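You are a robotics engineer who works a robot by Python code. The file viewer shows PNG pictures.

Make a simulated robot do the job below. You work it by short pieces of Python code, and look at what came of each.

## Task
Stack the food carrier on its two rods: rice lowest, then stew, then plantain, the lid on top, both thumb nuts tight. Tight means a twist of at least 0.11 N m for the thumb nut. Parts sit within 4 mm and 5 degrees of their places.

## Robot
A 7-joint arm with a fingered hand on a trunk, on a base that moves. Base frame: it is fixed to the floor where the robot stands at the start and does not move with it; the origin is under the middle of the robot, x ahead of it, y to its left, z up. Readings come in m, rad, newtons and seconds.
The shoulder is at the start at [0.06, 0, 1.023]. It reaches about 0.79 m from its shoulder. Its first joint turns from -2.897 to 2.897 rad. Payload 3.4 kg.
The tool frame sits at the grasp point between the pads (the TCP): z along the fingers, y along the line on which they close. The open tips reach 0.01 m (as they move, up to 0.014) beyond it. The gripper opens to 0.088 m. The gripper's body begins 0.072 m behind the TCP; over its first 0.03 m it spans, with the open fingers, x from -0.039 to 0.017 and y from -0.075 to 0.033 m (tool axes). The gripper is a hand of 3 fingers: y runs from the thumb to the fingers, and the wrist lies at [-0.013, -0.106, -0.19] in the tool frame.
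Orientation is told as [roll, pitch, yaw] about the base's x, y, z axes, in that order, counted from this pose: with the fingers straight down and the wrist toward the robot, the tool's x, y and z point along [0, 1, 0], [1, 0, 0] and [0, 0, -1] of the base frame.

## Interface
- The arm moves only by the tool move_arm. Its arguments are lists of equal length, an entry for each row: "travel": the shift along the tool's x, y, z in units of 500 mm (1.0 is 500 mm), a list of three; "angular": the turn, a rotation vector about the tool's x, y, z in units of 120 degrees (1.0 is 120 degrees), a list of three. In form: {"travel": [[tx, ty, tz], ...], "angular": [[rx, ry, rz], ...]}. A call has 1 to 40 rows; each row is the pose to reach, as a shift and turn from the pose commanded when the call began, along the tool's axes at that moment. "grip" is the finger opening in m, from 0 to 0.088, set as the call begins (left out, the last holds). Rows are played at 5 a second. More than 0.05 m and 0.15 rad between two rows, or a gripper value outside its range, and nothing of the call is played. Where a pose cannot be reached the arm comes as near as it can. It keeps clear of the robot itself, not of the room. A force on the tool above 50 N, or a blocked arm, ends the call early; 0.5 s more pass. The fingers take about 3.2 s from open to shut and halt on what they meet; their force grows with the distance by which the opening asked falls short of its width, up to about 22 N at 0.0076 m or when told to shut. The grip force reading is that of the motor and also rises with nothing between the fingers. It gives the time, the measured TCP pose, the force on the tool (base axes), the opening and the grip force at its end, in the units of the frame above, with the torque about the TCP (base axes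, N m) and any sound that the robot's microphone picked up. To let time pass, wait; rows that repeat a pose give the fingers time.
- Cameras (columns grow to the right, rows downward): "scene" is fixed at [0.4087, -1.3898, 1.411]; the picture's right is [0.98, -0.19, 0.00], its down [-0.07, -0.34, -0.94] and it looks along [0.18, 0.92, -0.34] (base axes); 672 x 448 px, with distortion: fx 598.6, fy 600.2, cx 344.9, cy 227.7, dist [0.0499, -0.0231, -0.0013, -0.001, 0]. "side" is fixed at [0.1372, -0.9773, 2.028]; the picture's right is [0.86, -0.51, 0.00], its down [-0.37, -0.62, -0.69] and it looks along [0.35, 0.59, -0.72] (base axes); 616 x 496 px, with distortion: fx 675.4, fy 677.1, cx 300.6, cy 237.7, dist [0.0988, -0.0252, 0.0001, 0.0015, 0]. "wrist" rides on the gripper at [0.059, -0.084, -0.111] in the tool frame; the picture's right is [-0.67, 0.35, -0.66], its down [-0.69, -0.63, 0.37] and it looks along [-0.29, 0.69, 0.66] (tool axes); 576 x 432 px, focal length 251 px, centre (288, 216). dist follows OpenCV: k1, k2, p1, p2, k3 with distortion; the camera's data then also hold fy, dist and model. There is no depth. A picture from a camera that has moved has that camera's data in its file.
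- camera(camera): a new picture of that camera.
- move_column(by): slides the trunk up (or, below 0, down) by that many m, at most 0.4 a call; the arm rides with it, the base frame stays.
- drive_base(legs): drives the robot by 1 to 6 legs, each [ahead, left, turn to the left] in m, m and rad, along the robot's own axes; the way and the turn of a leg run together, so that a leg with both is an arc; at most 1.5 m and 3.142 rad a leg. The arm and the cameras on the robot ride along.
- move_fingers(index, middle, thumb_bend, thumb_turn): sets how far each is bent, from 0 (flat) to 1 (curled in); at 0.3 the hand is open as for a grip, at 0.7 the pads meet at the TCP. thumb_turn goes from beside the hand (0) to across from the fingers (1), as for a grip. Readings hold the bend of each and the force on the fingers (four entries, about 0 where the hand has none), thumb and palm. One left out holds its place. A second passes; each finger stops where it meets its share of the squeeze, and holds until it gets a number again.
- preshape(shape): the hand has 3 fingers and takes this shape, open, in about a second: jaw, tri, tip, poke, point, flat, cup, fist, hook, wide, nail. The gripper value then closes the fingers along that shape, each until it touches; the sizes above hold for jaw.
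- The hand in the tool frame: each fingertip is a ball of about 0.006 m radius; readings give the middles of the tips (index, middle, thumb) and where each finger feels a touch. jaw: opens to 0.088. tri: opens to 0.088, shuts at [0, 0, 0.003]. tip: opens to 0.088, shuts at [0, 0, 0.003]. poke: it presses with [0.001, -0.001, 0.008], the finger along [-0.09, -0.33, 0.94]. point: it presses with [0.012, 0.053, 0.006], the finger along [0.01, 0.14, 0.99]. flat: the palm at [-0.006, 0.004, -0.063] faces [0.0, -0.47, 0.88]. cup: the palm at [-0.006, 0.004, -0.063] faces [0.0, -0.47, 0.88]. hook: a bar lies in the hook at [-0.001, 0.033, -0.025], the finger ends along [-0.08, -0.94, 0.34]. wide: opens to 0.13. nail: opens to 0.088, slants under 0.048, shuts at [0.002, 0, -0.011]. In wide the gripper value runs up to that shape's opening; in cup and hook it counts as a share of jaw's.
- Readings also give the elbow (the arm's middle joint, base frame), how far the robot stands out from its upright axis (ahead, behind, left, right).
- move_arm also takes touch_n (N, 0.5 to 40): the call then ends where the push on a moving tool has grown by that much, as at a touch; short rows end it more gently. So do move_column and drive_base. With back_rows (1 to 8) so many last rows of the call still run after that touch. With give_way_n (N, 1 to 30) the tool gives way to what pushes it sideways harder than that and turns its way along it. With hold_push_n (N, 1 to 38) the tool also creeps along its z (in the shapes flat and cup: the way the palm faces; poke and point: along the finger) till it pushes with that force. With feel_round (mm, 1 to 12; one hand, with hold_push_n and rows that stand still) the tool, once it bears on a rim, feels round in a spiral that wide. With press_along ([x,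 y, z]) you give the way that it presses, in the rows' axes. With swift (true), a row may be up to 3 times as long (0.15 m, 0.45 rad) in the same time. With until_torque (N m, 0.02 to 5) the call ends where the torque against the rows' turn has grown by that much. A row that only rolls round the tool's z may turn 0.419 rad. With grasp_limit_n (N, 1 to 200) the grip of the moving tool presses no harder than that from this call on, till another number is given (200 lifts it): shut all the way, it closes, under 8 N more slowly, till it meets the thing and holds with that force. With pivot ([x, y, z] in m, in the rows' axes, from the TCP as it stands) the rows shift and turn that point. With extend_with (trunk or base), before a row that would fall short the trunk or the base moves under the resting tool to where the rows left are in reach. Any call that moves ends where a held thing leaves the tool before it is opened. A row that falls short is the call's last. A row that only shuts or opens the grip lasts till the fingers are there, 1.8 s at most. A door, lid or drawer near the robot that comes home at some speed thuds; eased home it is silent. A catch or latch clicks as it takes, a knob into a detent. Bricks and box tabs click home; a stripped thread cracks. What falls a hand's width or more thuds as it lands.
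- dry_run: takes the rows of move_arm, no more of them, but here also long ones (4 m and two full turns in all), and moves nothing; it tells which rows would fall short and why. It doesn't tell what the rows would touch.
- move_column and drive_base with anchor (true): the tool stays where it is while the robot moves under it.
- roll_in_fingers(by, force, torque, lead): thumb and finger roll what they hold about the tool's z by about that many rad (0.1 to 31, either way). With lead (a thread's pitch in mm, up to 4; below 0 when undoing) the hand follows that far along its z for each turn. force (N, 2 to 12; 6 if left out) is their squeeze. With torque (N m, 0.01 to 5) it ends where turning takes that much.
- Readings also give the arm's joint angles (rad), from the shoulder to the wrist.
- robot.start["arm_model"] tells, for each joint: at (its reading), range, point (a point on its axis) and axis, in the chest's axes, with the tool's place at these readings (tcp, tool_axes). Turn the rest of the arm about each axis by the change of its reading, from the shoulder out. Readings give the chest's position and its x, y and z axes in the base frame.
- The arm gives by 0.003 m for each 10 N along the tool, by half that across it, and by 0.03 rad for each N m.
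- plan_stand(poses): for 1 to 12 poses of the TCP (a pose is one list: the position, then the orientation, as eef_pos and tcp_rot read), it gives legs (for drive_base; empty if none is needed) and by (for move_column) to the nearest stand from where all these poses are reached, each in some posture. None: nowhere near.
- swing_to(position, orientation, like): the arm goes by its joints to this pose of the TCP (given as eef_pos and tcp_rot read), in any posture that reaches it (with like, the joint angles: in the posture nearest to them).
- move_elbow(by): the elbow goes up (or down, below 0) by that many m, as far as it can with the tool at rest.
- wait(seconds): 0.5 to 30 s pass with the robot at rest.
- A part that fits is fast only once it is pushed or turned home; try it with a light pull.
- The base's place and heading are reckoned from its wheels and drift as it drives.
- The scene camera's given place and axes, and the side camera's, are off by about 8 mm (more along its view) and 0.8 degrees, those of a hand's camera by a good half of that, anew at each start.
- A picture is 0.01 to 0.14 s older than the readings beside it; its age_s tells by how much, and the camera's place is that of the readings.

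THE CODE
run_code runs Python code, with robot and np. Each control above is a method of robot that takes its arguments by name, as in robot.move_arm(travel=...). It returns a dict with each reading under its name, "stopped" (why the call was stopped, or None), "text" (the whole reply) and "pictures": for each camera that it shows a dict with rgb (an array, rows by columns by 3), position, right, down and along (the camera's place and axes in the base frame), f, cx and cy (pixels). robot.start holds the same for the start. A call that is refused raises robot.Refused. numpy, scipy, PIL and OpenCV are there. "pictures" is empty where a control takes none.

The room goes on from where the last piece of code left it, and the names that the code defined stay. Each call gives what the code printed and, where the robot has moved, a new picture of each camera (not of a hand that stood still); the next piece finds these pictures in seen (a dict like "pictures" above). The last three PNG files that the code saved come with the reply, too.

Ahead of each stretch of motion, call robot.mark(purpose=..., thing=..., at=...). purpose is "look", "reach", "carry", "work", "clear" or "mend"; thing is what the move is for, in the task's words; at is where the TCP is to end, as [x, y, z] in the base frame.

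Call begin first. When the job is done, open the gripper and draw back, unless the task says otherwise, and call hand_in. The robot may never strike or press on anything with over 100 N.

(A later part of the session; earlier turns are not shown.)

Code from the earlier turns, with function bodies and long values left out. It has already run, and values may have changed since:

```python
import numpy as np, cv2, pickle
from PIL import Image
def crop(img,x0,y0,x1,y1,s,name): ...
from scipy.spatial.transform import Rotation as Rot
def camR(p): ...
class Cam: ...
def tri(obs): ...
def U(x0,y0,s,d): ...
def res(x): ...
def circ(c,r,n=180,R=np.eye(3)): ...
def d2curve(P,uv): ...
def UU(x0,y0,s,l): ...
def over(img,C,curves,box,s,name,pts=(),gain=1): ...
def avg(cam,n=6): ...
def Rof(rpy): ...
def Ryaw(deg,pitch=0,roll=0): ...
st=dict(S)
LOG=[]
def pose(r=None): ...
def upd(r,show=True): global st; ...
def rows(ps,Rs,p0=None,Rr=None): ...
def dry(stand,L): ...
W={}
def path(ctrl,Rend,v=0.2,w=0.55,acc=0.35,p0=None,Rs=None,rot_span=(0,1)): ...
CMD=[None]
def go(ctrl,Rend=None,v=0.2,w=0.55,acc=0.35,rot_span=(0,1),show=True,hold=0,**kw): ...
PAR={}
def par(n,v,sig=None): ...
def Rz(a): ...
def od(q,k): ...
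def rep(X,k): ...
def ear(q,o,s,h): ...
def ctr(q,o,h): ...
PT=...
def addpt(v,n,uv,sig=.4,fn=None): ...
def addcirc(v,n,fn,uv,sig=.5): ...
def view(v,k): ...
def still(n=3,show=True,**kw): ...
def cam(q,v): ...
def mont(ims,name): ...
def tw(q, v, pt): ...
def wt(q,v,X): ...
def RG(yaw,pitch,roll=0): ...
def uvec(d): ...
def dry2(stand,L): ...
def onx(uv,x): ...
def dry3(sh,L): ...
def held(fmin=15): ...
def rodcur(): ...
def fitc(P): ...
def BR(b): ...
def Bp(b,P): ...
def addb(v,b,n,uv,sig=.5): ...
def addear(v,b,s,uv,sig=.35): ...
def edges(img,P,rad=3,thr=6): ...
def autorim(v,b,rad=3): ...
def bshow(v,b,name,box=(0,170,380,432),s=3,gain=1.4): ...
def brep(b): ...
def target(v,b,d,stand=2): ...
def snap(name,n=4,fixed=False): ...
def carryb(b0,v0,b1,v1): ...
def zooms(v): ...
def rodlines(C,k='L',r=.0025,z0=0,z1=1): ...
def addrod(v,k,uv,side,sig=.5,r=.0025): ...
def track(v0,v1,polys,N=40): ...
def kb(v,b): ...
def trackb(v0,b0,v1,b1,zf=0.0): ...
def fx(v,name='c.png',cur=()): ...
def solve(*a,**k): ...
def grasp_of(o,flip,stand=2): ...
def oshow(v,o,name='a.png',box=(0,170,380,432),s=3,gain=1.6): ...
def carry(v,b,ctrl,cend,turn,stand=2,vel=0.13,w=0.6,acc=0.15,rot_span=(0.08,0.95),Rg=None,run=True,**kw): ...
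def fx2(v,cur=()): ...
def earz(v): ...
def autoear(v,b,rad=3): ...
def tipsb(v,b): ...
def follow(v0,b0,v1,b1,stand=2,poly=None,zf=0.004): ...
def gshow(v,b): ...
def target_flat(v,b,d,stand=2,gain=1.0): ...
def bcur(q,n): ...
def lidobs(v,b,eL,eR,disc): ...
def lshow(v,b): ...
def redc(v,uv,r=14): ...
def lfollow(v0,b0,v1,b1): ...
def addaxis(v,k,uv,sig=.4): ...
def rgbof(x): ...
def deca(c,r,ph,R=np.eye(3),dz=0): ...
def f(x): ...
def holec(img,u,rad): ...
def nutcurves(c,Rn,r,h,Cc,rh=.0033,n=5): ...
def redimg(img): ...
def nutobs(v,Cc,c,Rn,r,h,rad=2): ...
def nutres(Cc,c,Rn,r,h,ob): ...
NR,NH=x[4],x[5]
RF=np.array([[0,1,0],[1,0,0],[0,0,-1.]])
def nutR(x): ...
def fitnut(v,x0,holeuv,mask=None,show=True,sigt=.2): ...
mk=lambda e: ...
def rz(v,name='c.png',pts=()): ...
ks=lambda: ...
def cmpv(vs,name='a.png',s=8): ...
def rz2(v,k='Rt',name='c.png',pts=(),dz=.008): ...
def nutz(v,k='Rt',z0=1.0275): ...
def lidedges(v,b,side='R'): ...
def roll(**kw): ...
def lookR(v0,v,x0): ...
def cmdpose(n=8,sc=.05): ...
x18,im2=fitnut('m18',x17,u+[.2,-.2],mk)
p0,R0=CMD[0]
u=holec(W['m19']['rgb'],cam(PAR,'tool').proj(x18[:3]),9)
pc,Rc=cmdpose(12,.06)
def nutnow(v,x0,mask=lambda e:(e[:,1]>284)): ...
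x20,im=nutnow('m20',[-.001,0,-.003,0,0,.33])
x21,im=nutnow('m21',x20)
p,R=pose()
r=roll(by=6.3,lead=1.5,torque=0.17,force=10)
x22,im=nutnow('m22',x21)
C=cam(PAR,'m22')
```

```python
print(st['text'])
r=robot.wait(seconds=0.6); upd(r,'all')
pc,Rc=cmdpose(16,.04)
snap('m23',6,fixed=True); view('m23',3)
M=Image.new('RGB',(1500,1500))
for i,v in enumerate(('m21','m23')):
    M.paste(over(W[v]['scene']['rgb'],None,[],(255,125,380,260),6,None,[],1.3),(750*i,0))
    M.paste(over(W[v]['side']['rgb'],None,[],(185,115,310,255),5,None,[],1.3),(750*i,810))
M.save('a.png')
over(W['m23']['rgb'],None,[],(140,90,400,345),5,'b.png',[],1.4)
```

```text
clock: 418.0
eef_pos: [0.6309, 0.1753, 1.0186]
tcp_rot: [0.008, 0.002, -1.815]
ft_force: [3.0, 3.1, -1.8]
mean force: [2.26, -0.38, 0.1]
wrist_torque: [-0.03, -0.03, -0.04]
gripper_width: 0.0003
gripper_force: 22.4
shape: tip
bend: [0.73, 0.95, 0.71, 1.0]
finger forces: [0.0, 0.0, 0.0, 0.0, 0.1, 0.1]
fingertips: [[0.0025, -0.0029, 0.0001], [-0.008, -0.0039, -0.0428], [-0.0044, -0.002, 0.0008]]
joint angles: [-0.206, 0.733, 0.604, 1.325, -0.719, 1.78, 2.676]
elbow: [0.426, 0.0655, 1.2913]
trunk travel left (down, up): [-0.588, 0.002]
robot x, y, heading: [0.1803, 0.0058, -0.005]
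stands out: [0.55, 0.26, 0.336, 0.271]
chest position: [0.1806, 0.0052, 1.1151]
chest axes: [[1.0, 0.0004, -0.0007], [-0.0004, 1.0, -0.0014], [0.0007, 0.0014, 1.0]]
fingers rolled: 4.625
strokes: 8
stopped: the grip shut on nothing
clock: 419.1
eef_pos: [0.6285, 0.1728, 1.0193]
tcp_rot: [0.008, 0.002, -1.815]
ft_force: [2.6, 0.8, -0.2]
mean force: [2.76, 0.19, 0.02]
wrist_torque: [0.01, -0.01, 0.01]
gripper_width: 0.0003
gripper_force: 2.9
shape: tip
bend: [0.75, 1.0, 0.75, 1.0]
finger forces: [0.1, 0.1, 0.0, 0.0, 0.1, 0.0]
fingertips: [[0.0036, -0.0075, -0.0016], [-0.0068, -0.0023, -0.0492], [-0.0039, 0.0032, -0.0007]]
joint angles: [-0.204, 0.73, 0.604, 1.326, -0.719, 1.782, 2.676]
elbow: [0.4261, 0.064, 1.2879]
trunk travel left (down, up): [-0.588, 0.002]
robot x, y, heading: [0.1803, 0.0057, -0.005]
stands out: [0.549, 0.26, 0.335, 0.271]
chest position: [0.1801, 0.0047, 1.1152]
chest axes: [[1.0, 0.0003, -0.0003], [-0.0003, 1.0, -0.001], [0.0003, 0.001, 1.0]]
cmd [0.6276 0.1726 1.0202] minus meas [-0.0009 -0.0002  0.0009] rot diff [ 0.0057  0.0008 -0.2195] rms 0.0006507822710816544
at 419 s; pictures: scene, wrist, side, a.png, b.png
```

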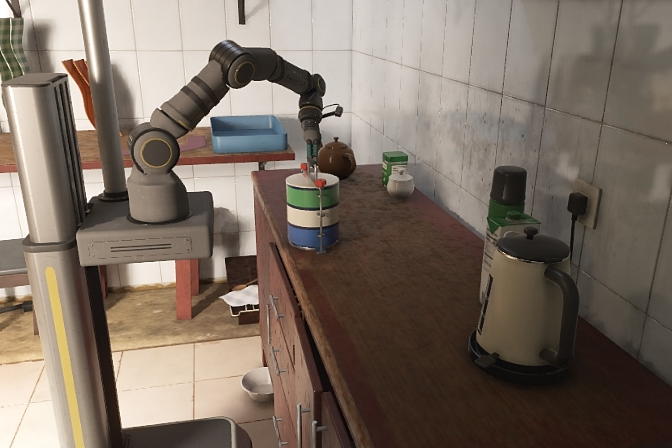

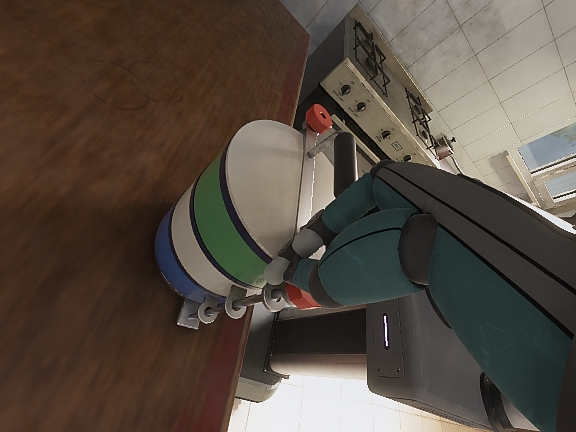

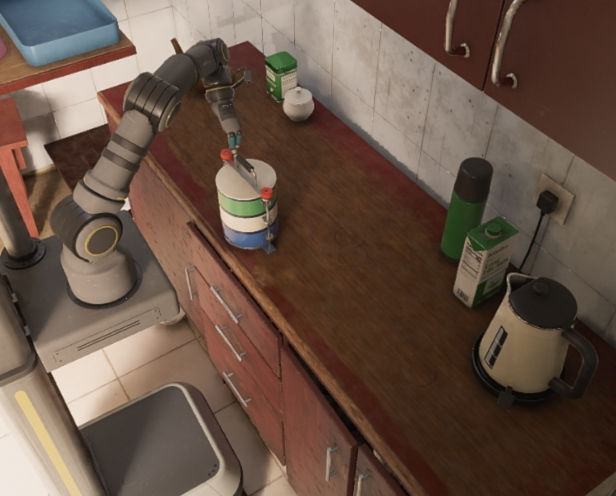

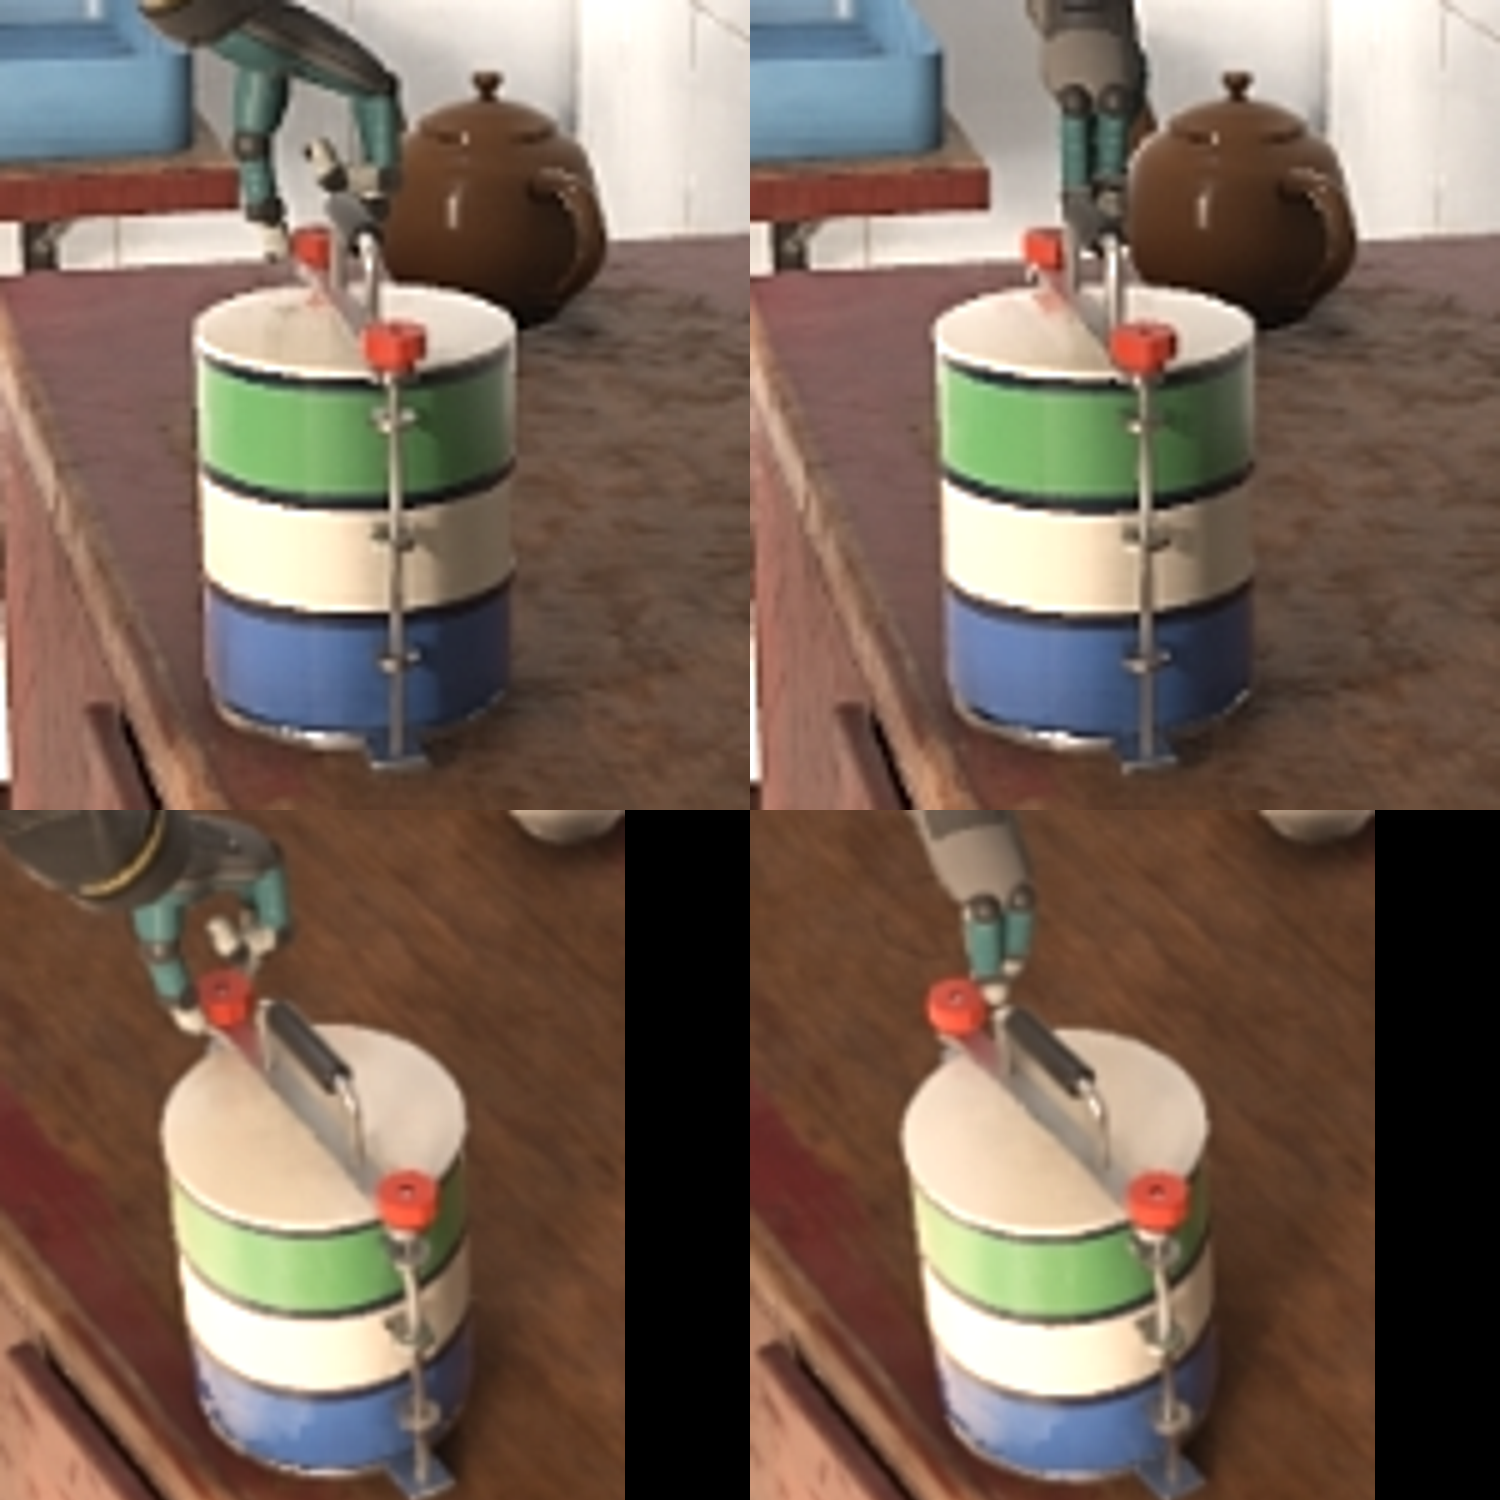

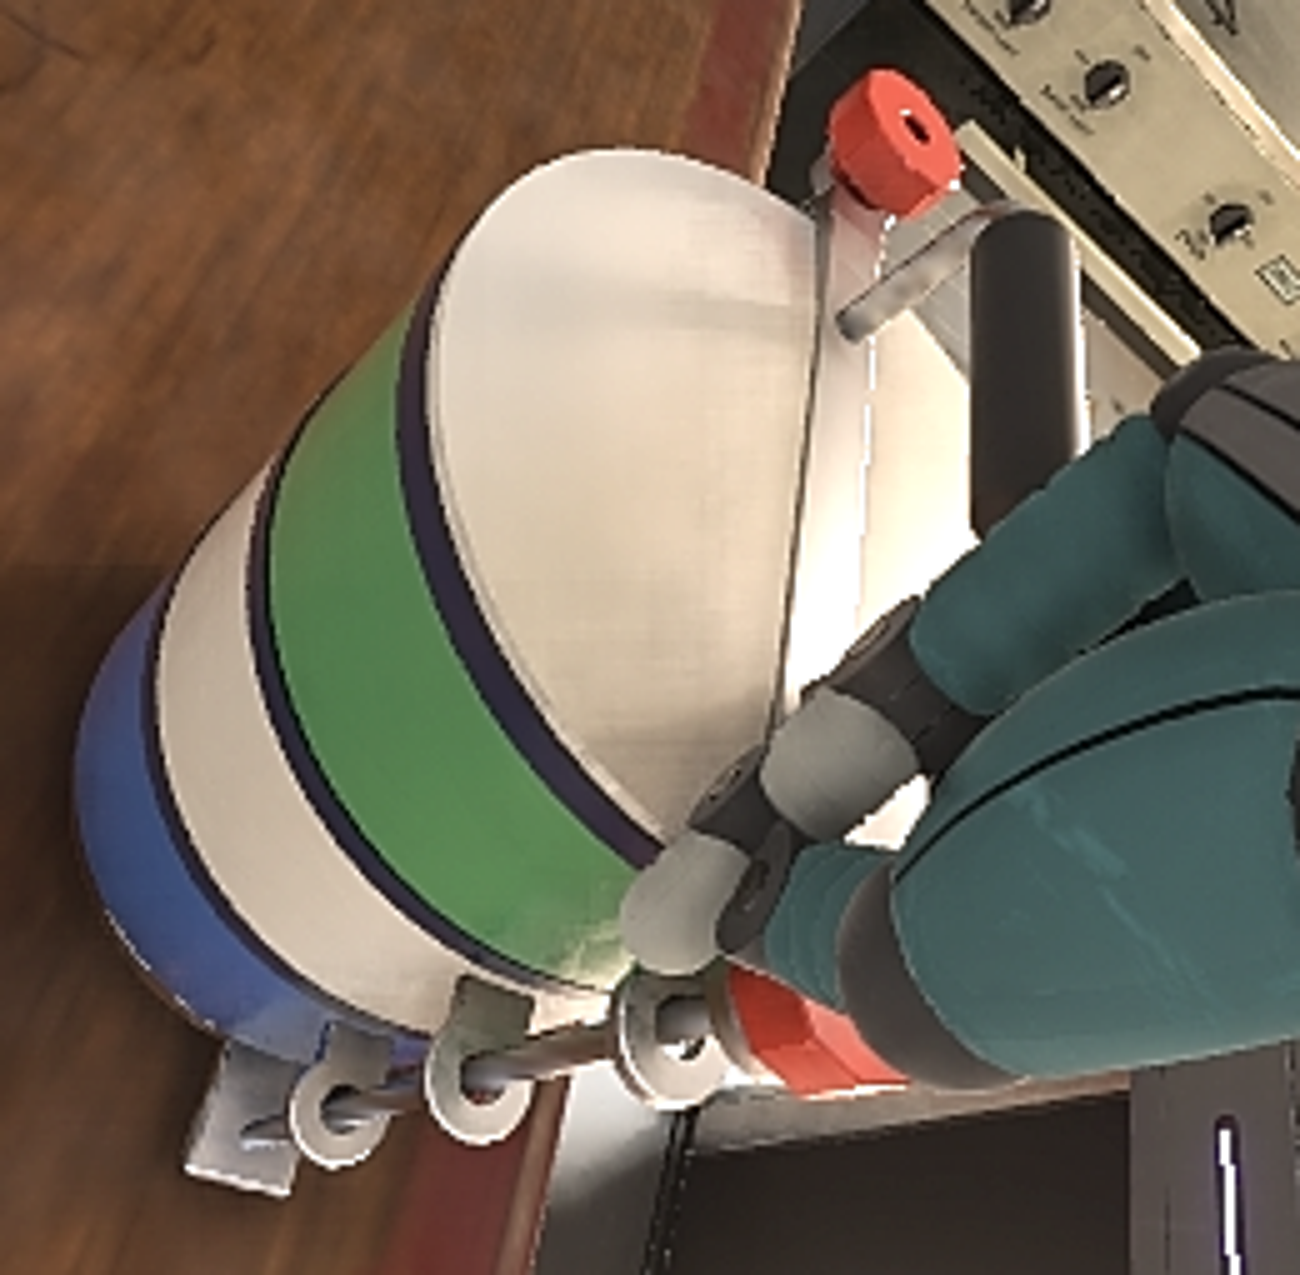

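```python
def redcen(img,u,rad=9):
    f=np.asarray(img,float); g=np.clip((f[...,0]-f[...,1]-45)/40,0,1); yy,xx=np.mgrid[:g.shape[0],:g.shape[1]]+.5
    for i in range(3):
        w=g*((xx-u[0])**2+(yy-u[1])**2<rad**2); u=np.array([(w*xx).sum(),(w*yy).sum()])/w.sum()
    return u
Cs=cam(PAR,'side')
for v in('m13','m21','m23'):
    for k in('Lt','Rt'):
        if v=='m13' and k=='Lt': continue
        u=redcen(W[v]['side']['rgb'],Cs.proj(PT[k](PAR)-[0,0,.002])); print(v,k,u,Cs.onz(u,1.018),PT[k](PAR))
LN=Cs.onz(redcen(W['m23']['side']['rgb'],Cs.proj(PT['Lt'](PAR))),1.018)
p,R=pose(); print(p,rep(LN,3))
off=-0.2195
Hv=np.array([*(LN[:2]+[.002,-.001]),1.062])
Rend=RG(12+np.degrees(off),0)
ctrl=[pc+[.010,0,.002],pc+[.010,.003,.05],Hv]
ps,RR=path(ctrl,Rend,.1,.6,.35,pc,Rc,(.25,1)); print(len(ps)); 
for q,Q in list(zip(ps,RR))[::2]: print(q.round(3),np.degrees(np.arctan2(Q[1,1],Q[0,1])-off).round())
print(robot.dry_run(**rows(ps,RR,pc,Rc))['text'])
```

```text
m13 Rt [266.3908 193.1564] [0.6194 0.009  1.018 ] [0.6203 0.0093 1.02  ]
m21 Lt [230.5953 153.8882] [0.6116 0.1698 1.018 ] [0.6123 0.1756 1.02  ]
m21 Rt [266.3847 193.1592] [0.6194 0.009  1.018 ] [0.6203 0.0093 1.02  ]
m23 Lt [226.1021 154.8772] [0.601  0.1719 1.018 ] [0.6123 0.1756 1.02  ]
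m23 Rt [266.4694 193.3065] [0.6193 0.0085 1.018 ] [0.6203 0.0093 1.02  ]
[0.6285 0.1728 1.0193] [0.6044 0.1708 1.018 ]
25
[0.628 0.173 1.02 ] -91.0
[0.633 0.173 1.024] -91.0
[0.636 0.173 1.03 ] -91.0
[0.637 0.173 1.036] -89.0
[0.638 0.174 1.043] -76.0
[0.637 0.174 1.049] -62.0
[0.636 0.174 1.056] -49.0
[0.632 0.174 1.061] -35.0
[0.626 0.174 1.063] -22.0
[0.619 0.173 1.064] -8.0
[0.613 0.172 1.064] 5.0
[0.606 0.171 1.063] 18.0
[0.603 0.171 1.062] 25.0
every row is in reach
fingertips at the last pose, as now bent (base frame): [[0.595, 0.172, 1.064], [0.603, 0.164, 1.111], [0.607, 0.168, 1.063]]
at 419 s; pictures: scene, wrist, side
```

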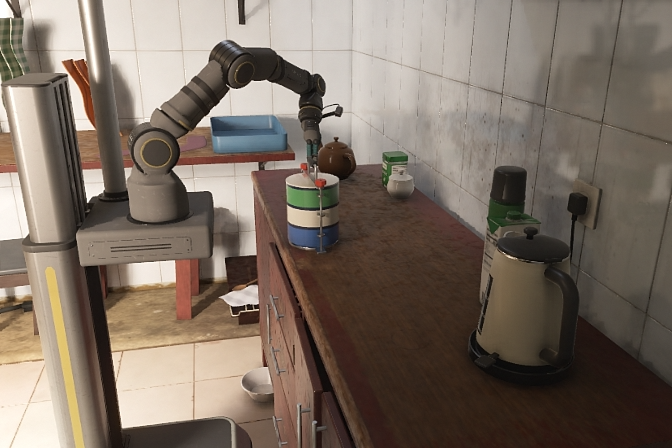

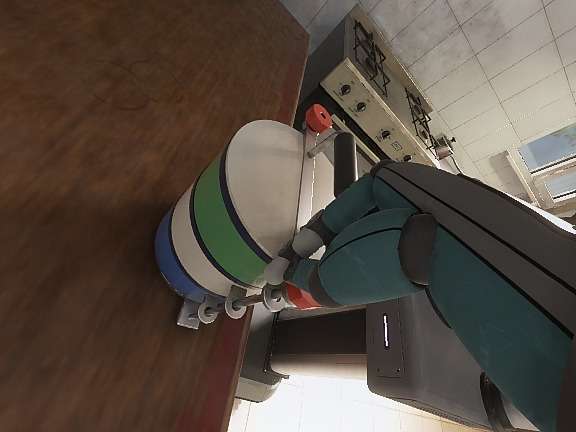

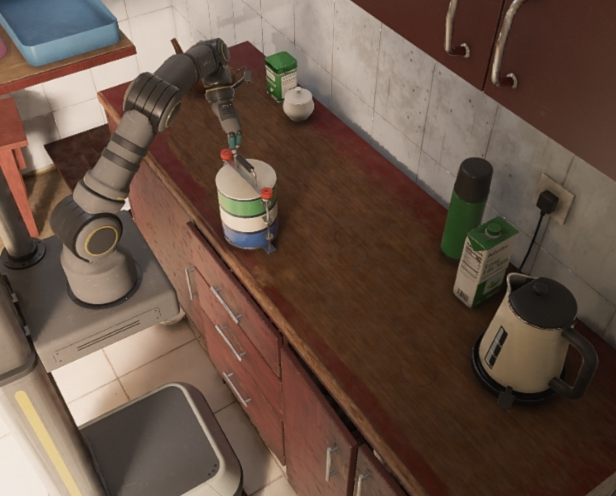

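```python
R0=RF.copy()
pc,Rc=cmdpose(16,.04); p,R=pose(); assert np.linalg.norm(Rot.from_matrix(Rc@R.T).as_rotvec())<.02
assert np.allclose(RG(0,0),RF)
Hv=np.array([.6043,.1742,1.056]); CMD[0]=(pc,Rc)
ctrl=[pc+[.010,0,.002],pc+[.010,.003,.052],Hv]
ps,RR=path(ctrl,RG(10,0),.1,.6,.35,pc,Rc,(.25,1)); t=robot.dry_run(**rows(ps,RR,pc,Rc))['text']; print(t); assert t.startswith('every')
robot.mark(purpose='mend',thing='thumb nut',at=Hv.tolist())
r=go(ctrl,RG(10,0),v=.1,w=.6,rot_span=(.25,1))
assert r['stopped'] is None and np.linalg.norm(pose()[0]-Hv)<.005 and abs(st['tcp_rot'][2]-.175)<.05
r=robot.preshape(shape='jaw'); upd(r); print(st['joint angles'])
snap('m24',6,fixed=True); view('m24',3)
over(W['m24']['rgb'],None,[],(150,215,320,335),9,'b.png',[],1.2)
cmpv(['m23','m24'],s=10)
```

```text
cmd [0.6276 0.1726 1.0202] minus meas [-0.0009 -0.0002  0.0009] rot diff [0.0039 0.0004 0.0074] rms 0.0006507822710816544
every row is in reach
fingertips at the last pose, as now bent (base frame): [[0.596, 0.176, 1.058], [0.604, 0.167, 1.105], [0.608, 0.171, 1.057]]
{'stopped': None, 'clock': 424.6, 'eef_pos': [0.6027, 0.173, 1.0567], 'tcp_rot': [-0.008, -0.002, 0.168], 'ft_force': [0.3, 0.1, 0.0], 'wrist_torque': [0.05, -0.01, 0.02], 'gripper_width': 0.0003, 'gripper_force': 2.7, 'finger forces': [0.1, 0.0, 0.1, 0.1, 0.1, 0.0], 'fingertips': [[0.0054, -0.0017, 0.0017], [-0.0074, -0.0038, -0.0454], [-0.0043, 0.0011, -0.0006]]}
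  extra {"joints allow a turn about the tool's z of": [2.443, 0.0]}
{'stopped': None, 'clock': 425.5, 'eef_pos': [0.6027, 0.173, 1.0566], 'tcp_rot': [-0.007, -0.002, 0.166], 'ft_force': [-0.4, -0.2, 0.0], 'wrist_torque': [0.01, 0.01, -0.03], 'gripper_width': 0.0774, 'gripper_force': 0.1, 'finger forces': [0.0, 0.1, 0.0, 0.0, 0.0, 0.1], 'fingertips': [[0.007, 0.0479, 0.0029], [-0.0085, 0.042, 0.0041], [-0.0018, -0.0467, 0.0021]]}
[0.18, -0.108, 0.644, 2.196, -0.314, 0.431, 0.56]
at 435 s; pictures: scene, wrist, side, b.png, a.png
```

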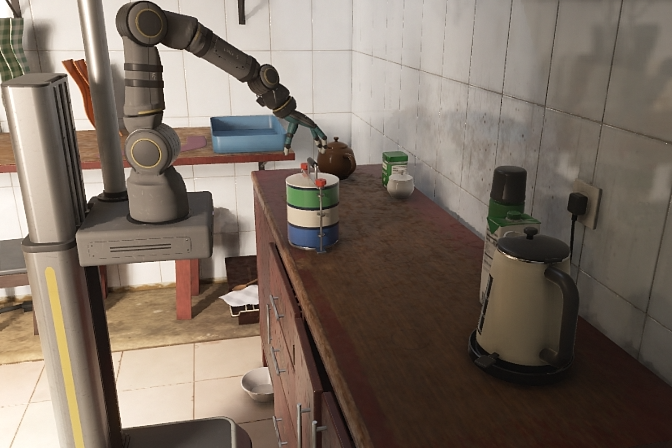

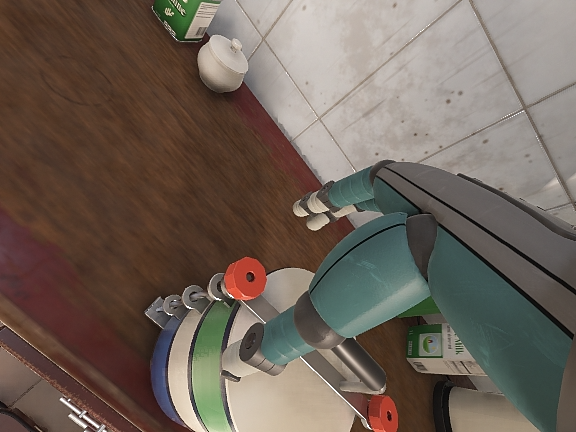

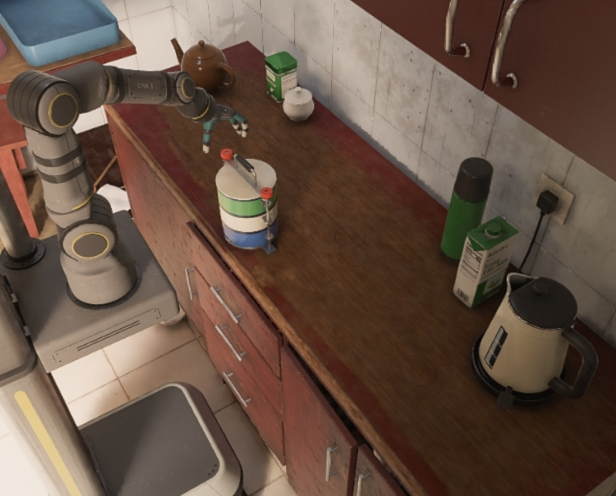

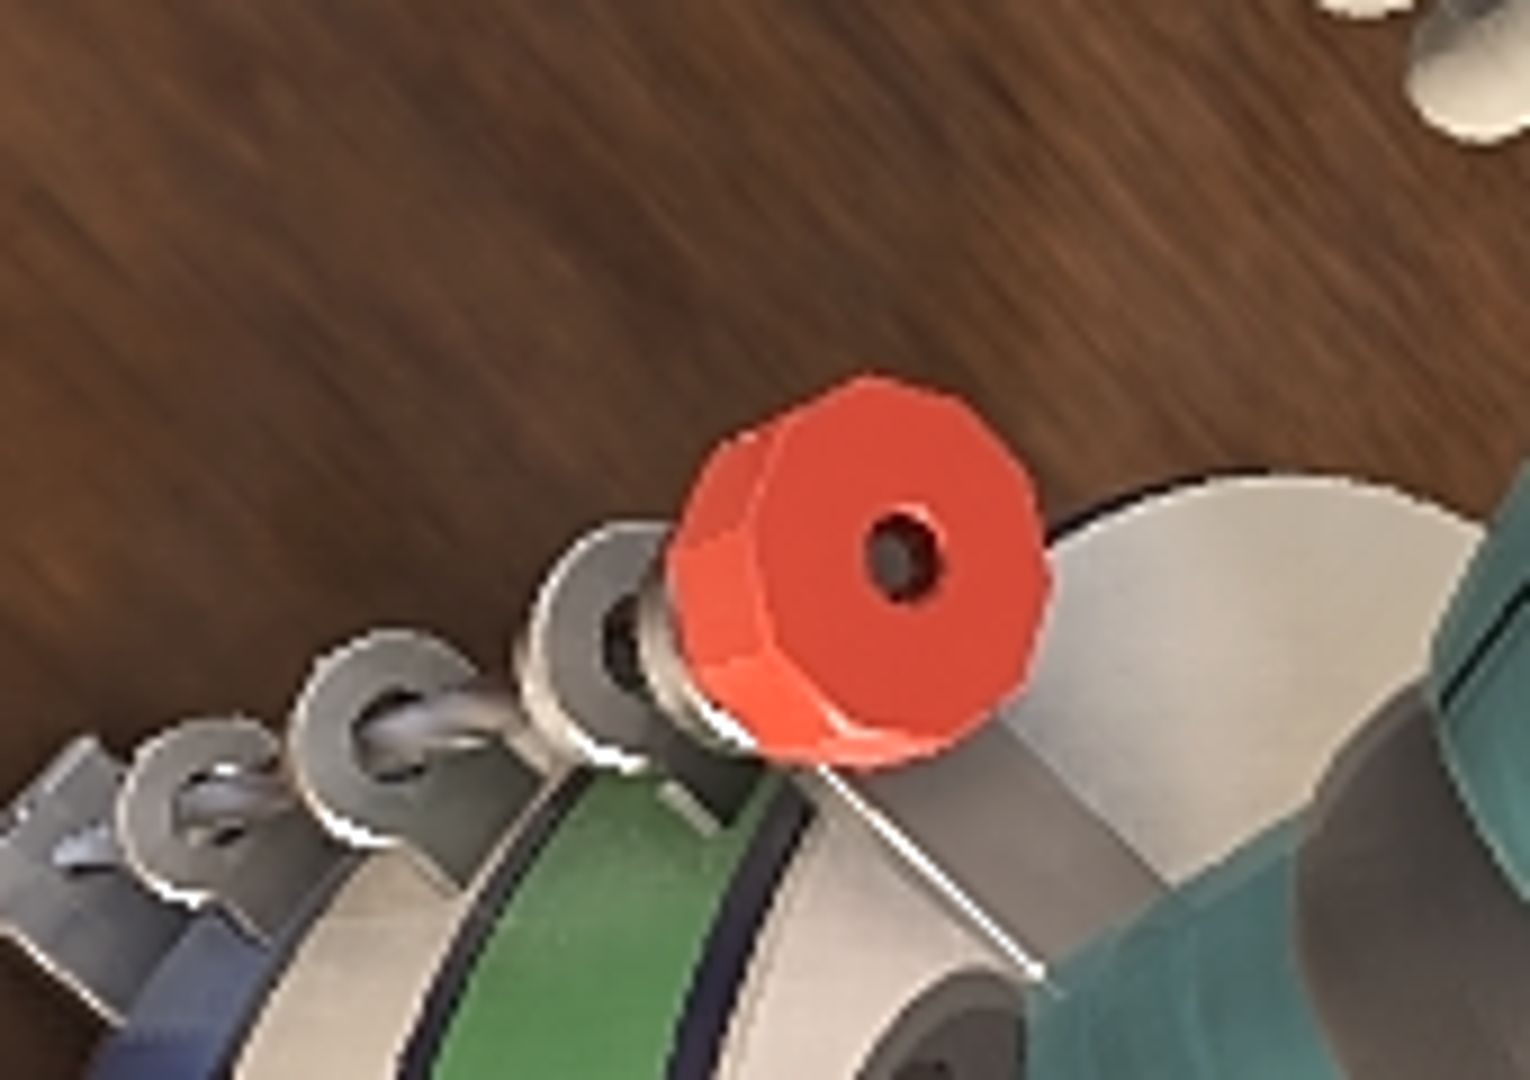

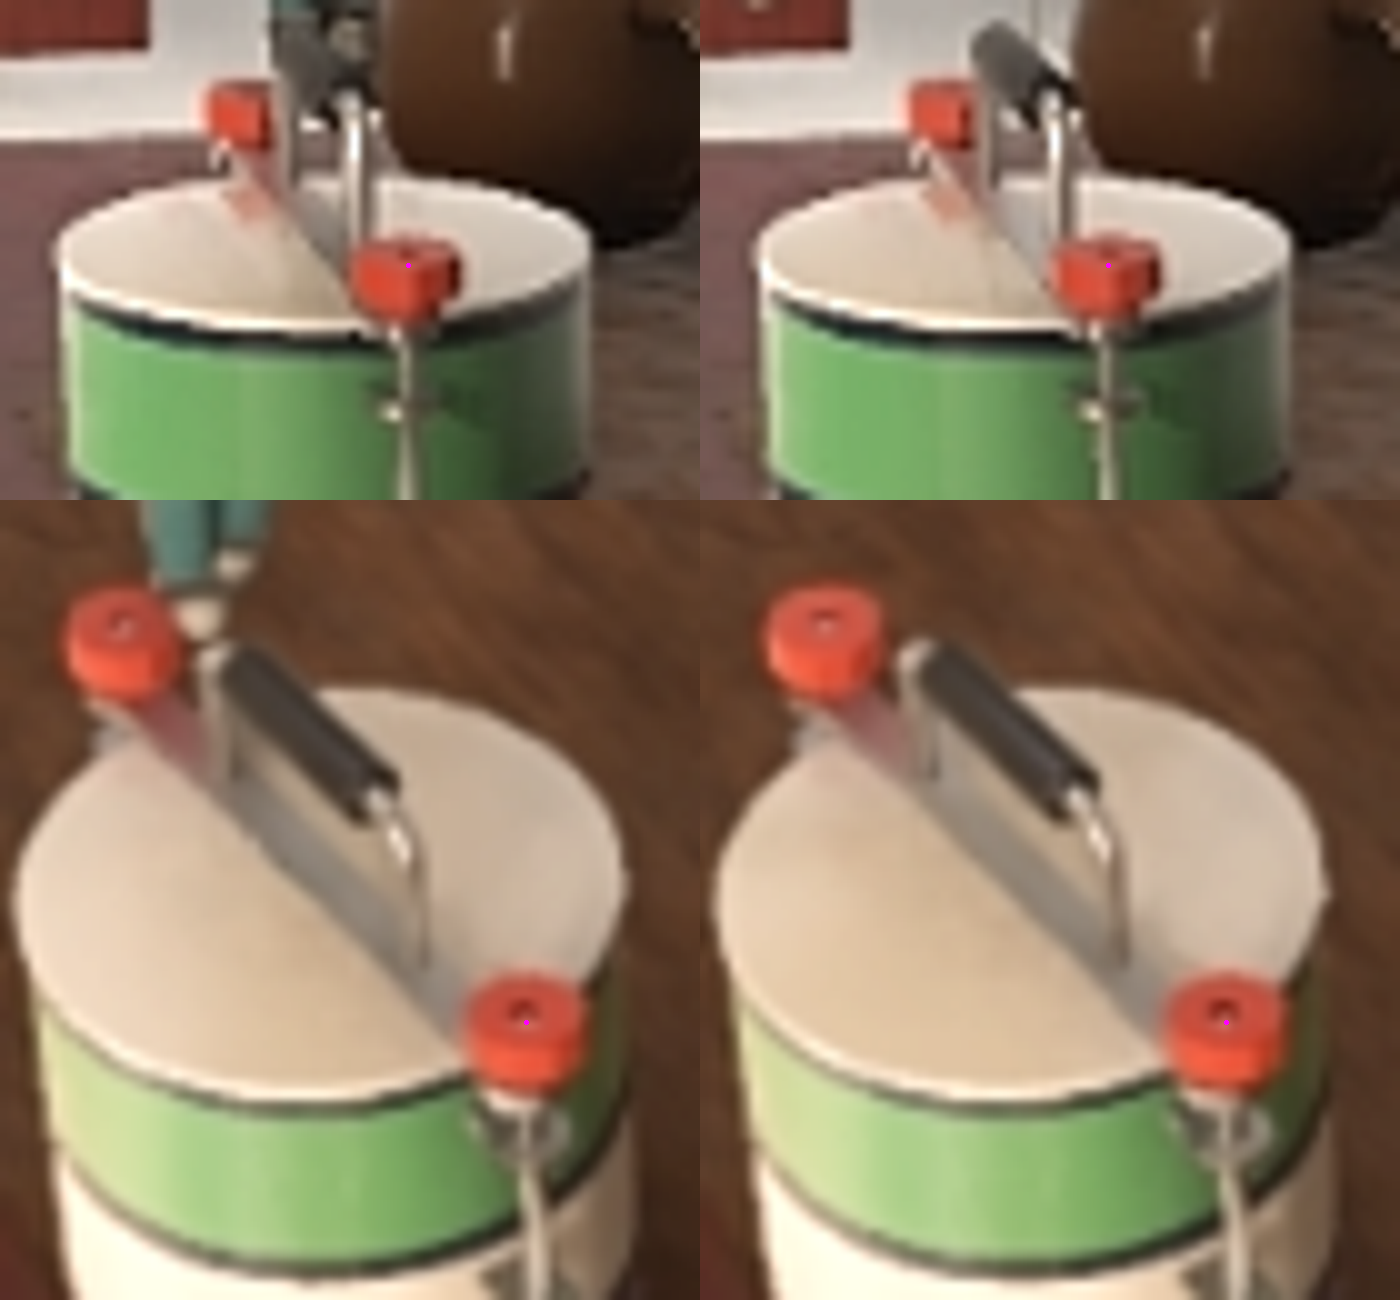

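```python
rc=robot.camera(camera='wrist'); print([k for k in rc],rc.get('wrist_torque'),rc['text'][:300])
h=UU(150,215,9,(904,556)); best=None
p,R=pose(); C=cam(PAR,'m24'); xt=wt(PAR,'m24',C.onz(h,1.0225)); print(xt)
V=C.onz(UU(150,215,9,[(868,373),(1055,575)]),1.0225)-C.onz(h,1.0225); ph=np.degrees(np.arctan2(V[:,1],V[:,0]))%36; print(ph)
x24,im=fitnut('m24',[*xt,0,0,np.radians(ph.mean())-st['tcp_rot'][2]],h)
nt=(xt+x24[:3])/2
pc,Rc=cmdpose(8,.04); CMD[0]=(pc,Rc)
Xn=(pc+p)/2+R@nt; Rg=RG(10,0); G3=Xn-Rg@np.array([-.0012,0,-.0028]); print(Xn,G3)
assert np.linalg.norm(G3-[.604,.174,1.02])<.005
robot.mark(purpose='reach',thing='thumb nut',at=G3.tolist())
r=go([G3],Rg,v=.035,grip=.038)
snap('m25'); view('m25',3)
x25,im2=nutnow('m25',[-.0012,0,-.0028,0,0,x24[5]],lambda e:e[:,1]>288); print(st['joint angles'])
over(W['m25']['rgb'],cam(PAR,'tool'),[deca(x25[:3],NR,0,nutR(x25))],(230,205,350,335),8,'a.png',st['fingertips'],1.2)
```

```text
['stopped', 'text', 'taken', 'pictures'] None taken
[-0.0009  0.0023  0.0334]
[20.207  23.9315]
m24 top [-0.0007  0.0016  0.033 ] ang [ 0.3 -1.7 11.5] bottom [-0.0006  0.0021  0.049 ] rms 0.33 sd [0.0001 0.0002 0.0003 0.0155 0.0171 0.0176]
cmd [0.6066 0.1747 1.0567] minus meas [0.0039 0.0017 0.0001] rot diff [ 0.0002 -0.0026 -0.0116] rms 0.00483579714983887
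[0.6068 0.1731 1.0234] [0.6066 0.1743 1.0206]
{'stopped': None, 'clock': 442.7, 'eef_pos': [0.6029, 0.1735, 1.0214], 'tcp_rot': [0.0, 0.0, 0.188], 'ft_force': [-0.4, 0.7, 0.2], 'wrist_torque': [0.02, 0.01, 0.0], 'gripper_width': 0.0368, 'gripper_force': 0.0, 'finger forces': [0.0, 0.0, 0.0, 0.0, 0.1, 0.0], 'fingertips': [[0.0049, 0.0252, 0.0034], [-0.0094, 0.0249, 0.0035], [-0.0004, -0.0251, 0.002]]}
  extra {"joints allow a turn about the tool's z of": [0.0, 0.0]}
m25 top [-0.0013  0.0009 -0.0033] ang [ 1.6 -0.7 11.3] bottom [-0.0008  0.0011  0.0127] rms 0.31 sd [0.0001 0.0002 0.0002 0.0092 0.0124 0.0142]
[0.209, -0.017, 0.684, 2.25, -0.527, 0.325, 0.742]
at 443 s; pictures: scene, wrist, side, a.png
```

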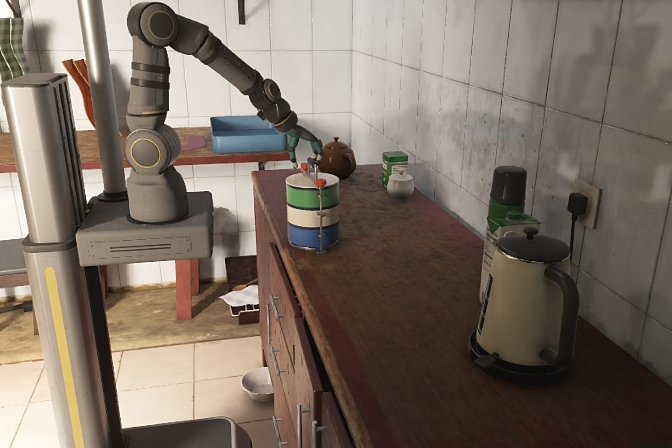

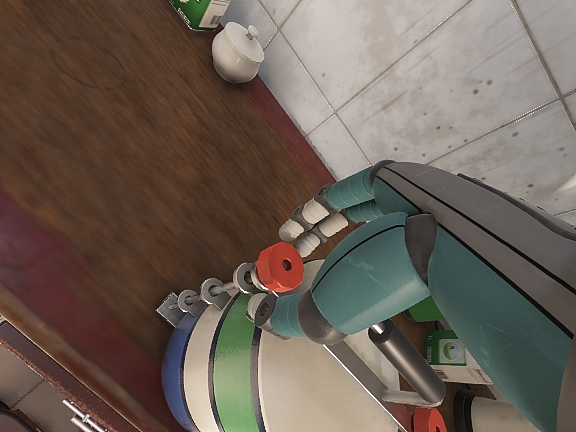

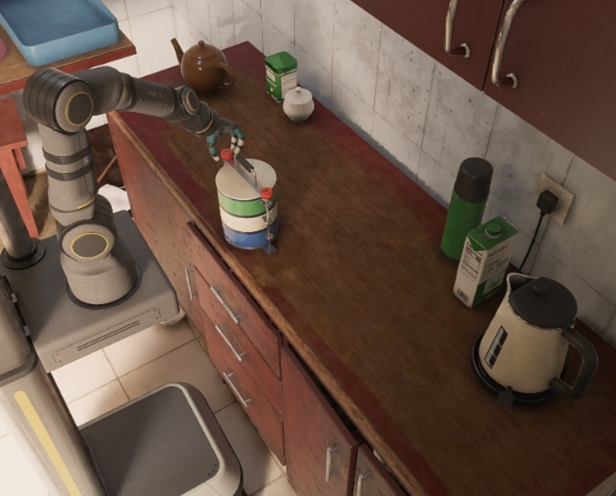

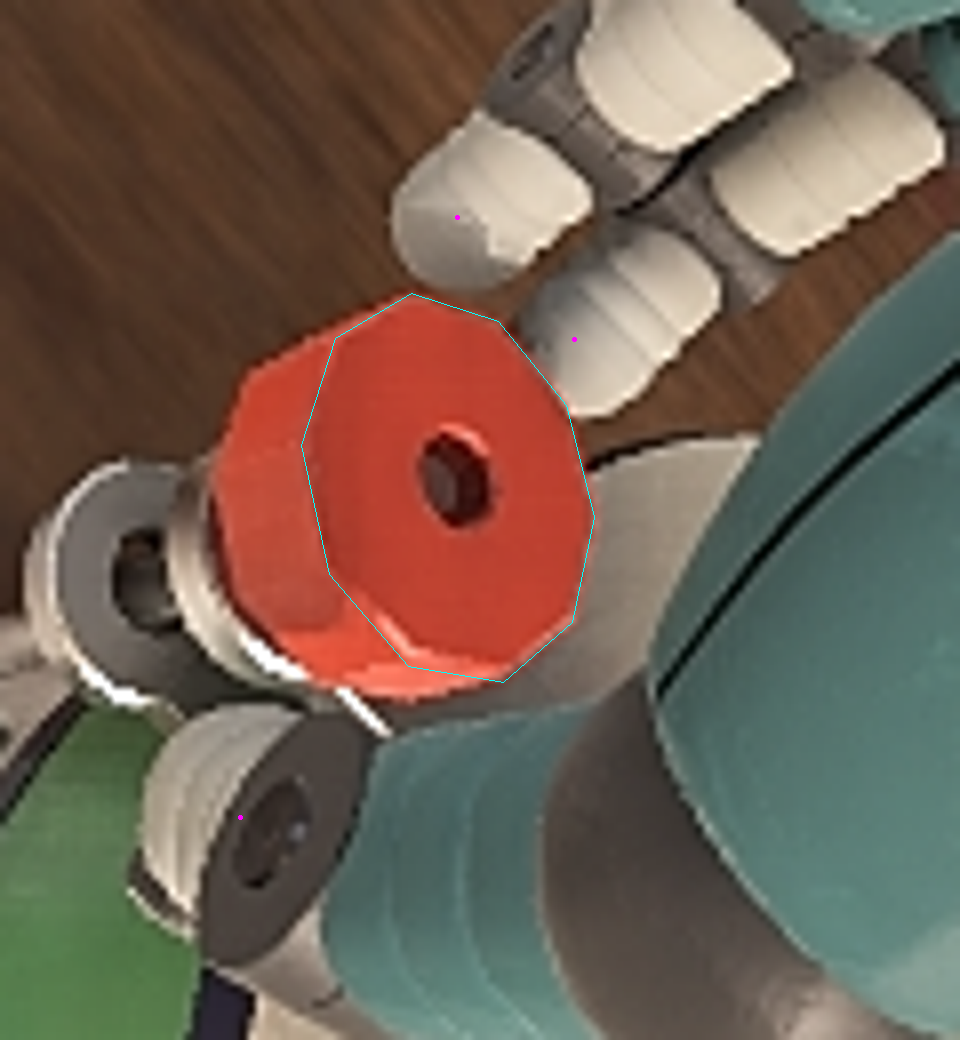

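```python
p,R=pose()
robot.mark(purpose='work',thing='thumb nut',at=p.tolist())
r=still(4,grip=0.0,grasp_limit_n=18)
ff=st['finger forces']; assert ff[0]>1.5 and ff[1]>1.5 and ff[4]>5 and np.linalg.norm(st['mean force'])<4
snap('m26'); view('m26',3)
x26,im=nutnow('m26',x25,mk)
def twist(ang,step=.03,piv=(-.0013,0,0),**kw):
    n=int(round(abs(ang)/step)); r=robot.move_arm(travel=[[0,0,0]]*n,angular=[[0,0,ang*(i+1)/n/np.radians(120)] for i in range(n)],pivot=list(piv),**kw); upd(r); CMD[0]=None; return r
r=twist(.3,until_torque=.17)
snap('m27',fixed=True); view('m27',3)
x27,im2=nutnow('m27',x26,mk); mont([im,im2],'a.png'); print(st['joint angles'])
for v,x_ in(('m25',x25),('m26',x26),('m27',x27)): print(v,'nut angle in room',np.degrees(x_[5]+np.arctan2(W[v]['Rt'][1,1],W[v]['Rt'][0,1])).round(1))
```

```text
{'stopped': None, 'clock': 444.4, 'eef_pos': [0.6052, 0.1744, 1.0199], 'tcp_rot': [0.0, 0.0, 0.188], 'ft_force': [2.0, 0.5, 0.2], 'wrist_torque': [-0.03, -0.02, 0.04], 'gripper_width': 0.0183, 'gripper_force': 17.9, 'finger forces': [12.2, 6.4, 0.1, 0.0, 15.8, 0.1], 'fingertips': [[0.0049, 0.0159, 0.0038], [-0.0094, 0.0148, 0.0035], [-0.0011, -0.0143, 0.0012]]}
  extra {'mean force': [0.96, 0.17, 0.19], 'touch': [[0.0042, 0.0137, 0.0029], [-0.0077, 0.0118, 0.0041], [-0.0003, -0.012, 0.0023]], "joints allow a turn about the tool's z of": [0.0, 0.0]}
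m26 top [-0.0016  0.0013 -0.0021] ang [ 0.5 -2.2  9.2] bottom [-0.0014  0.0019  0.0139] rms 0.32 sd [0.0002 0.0003 0.0004 0.0109 0.0129 0.0162]
{'stopped': None, 'clock': 448.4, 'eef_pos': [0.6057, 0.1751, 1.0193], 'tcp_rot': [0.004, 0.005, -0.104], 'ft_force': [1.2, 5.4, 0.1], 'wrist_torque': [0.04, -0.06, 0.17], 'gripper_width': 0.0172, 'gripper_force': 18.3, 'finger forces': [11.9, 6.9, 0.0, 0.0, 15.0, 0.0], 'fingertips': [[0.006, 0.0137, 0.003], [-0.0094, 0.0148, 0.0035], [0.0002, -0.0157, 0.0018]]}
  extra {'touch': [[0.0039, 0.011, 0.0035], [-0.0078, 0.0117, 0.0032], [-0.0007, -0.012, 0.0028]], "joints allow a turn about the tool's z of": [2.793, -0.175]}
m27 top [-0.0026 -0.0002 -0.0037] ang [ 0.8 -0.9 24.6] bottom [-0.0024 -0.      0.0123] rms 0.32 sd [0.0002 0.0004 0.0006 0.0154 0.0177 0.0212]
[0.15, 0.044, 0.73, 2.201, -0.866, 0.546, 1.353]
m25 nut angle in room 22.1
m26 nut angle in room 20.0
m27 nut angle in room 18.6
at 448 s; pictures: scene, wrist, side, a.png
```

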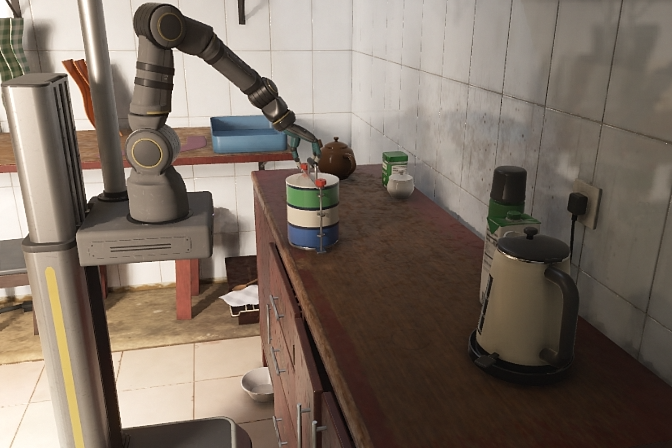

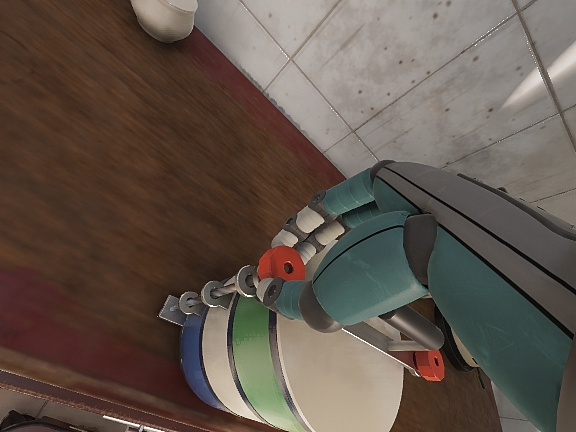

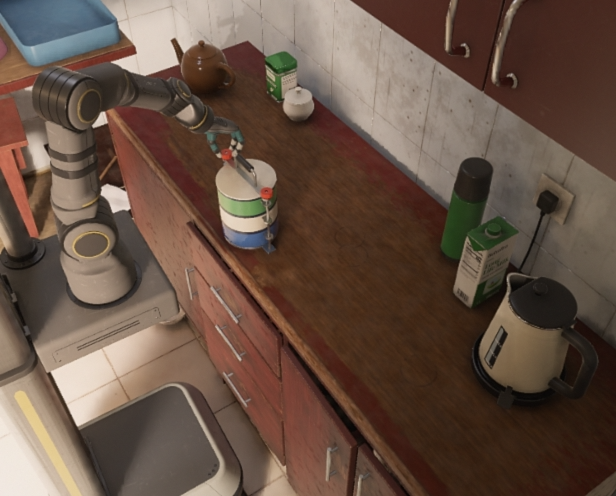

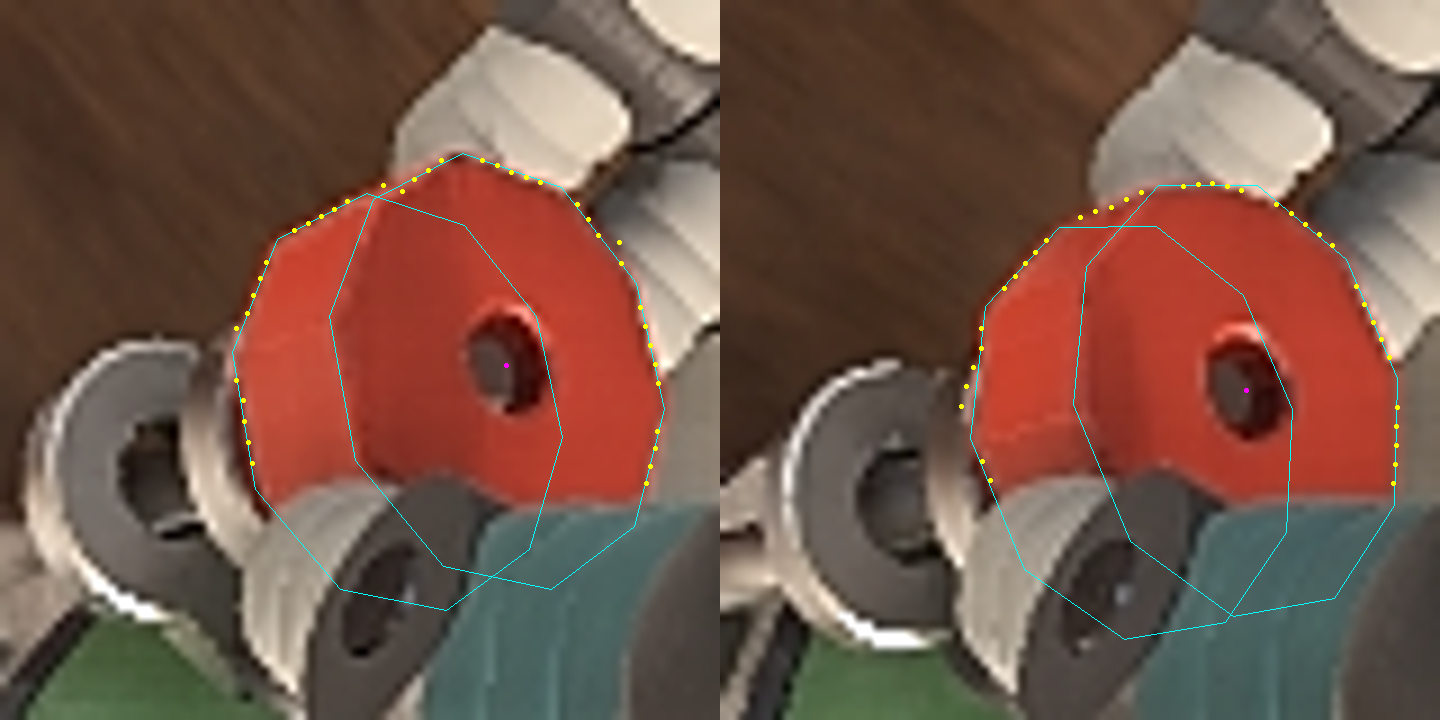

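```python
def tq(n=5):
    T_=[];F_=[]
    for i in range(n):
        r=robot.wait(seconds=.5); upd(r,False); T_.append(r['wrist_torque']); F_.append(r['mean force'])
    T_=np.array(T_); print('tz',T_[:,2],'mean',T_.mean(0).round(3),'F',np.mean(F_,0).round(2)); return T_[:,2].mean()
tq(5)
free=[l['wrist_torque'][2] for l in LOG[-40:] if 'wrist_torque' in l and l['gripper_force']<1]; print('free-hand tz',np.mean(free).round(3),np.std(free).round(3),len(free))
cmpv(['m24','m27'],s=10)
```

```text
tz [0.21 0.19 0.2  0.17 0.19] mean [ 0.018 -0.034  0.192] F [0.95 5.47 0.3 ]
free-hand tz -0.001 0.024 14
at 451 s; pictures: scene, wrist, side, a.png
```

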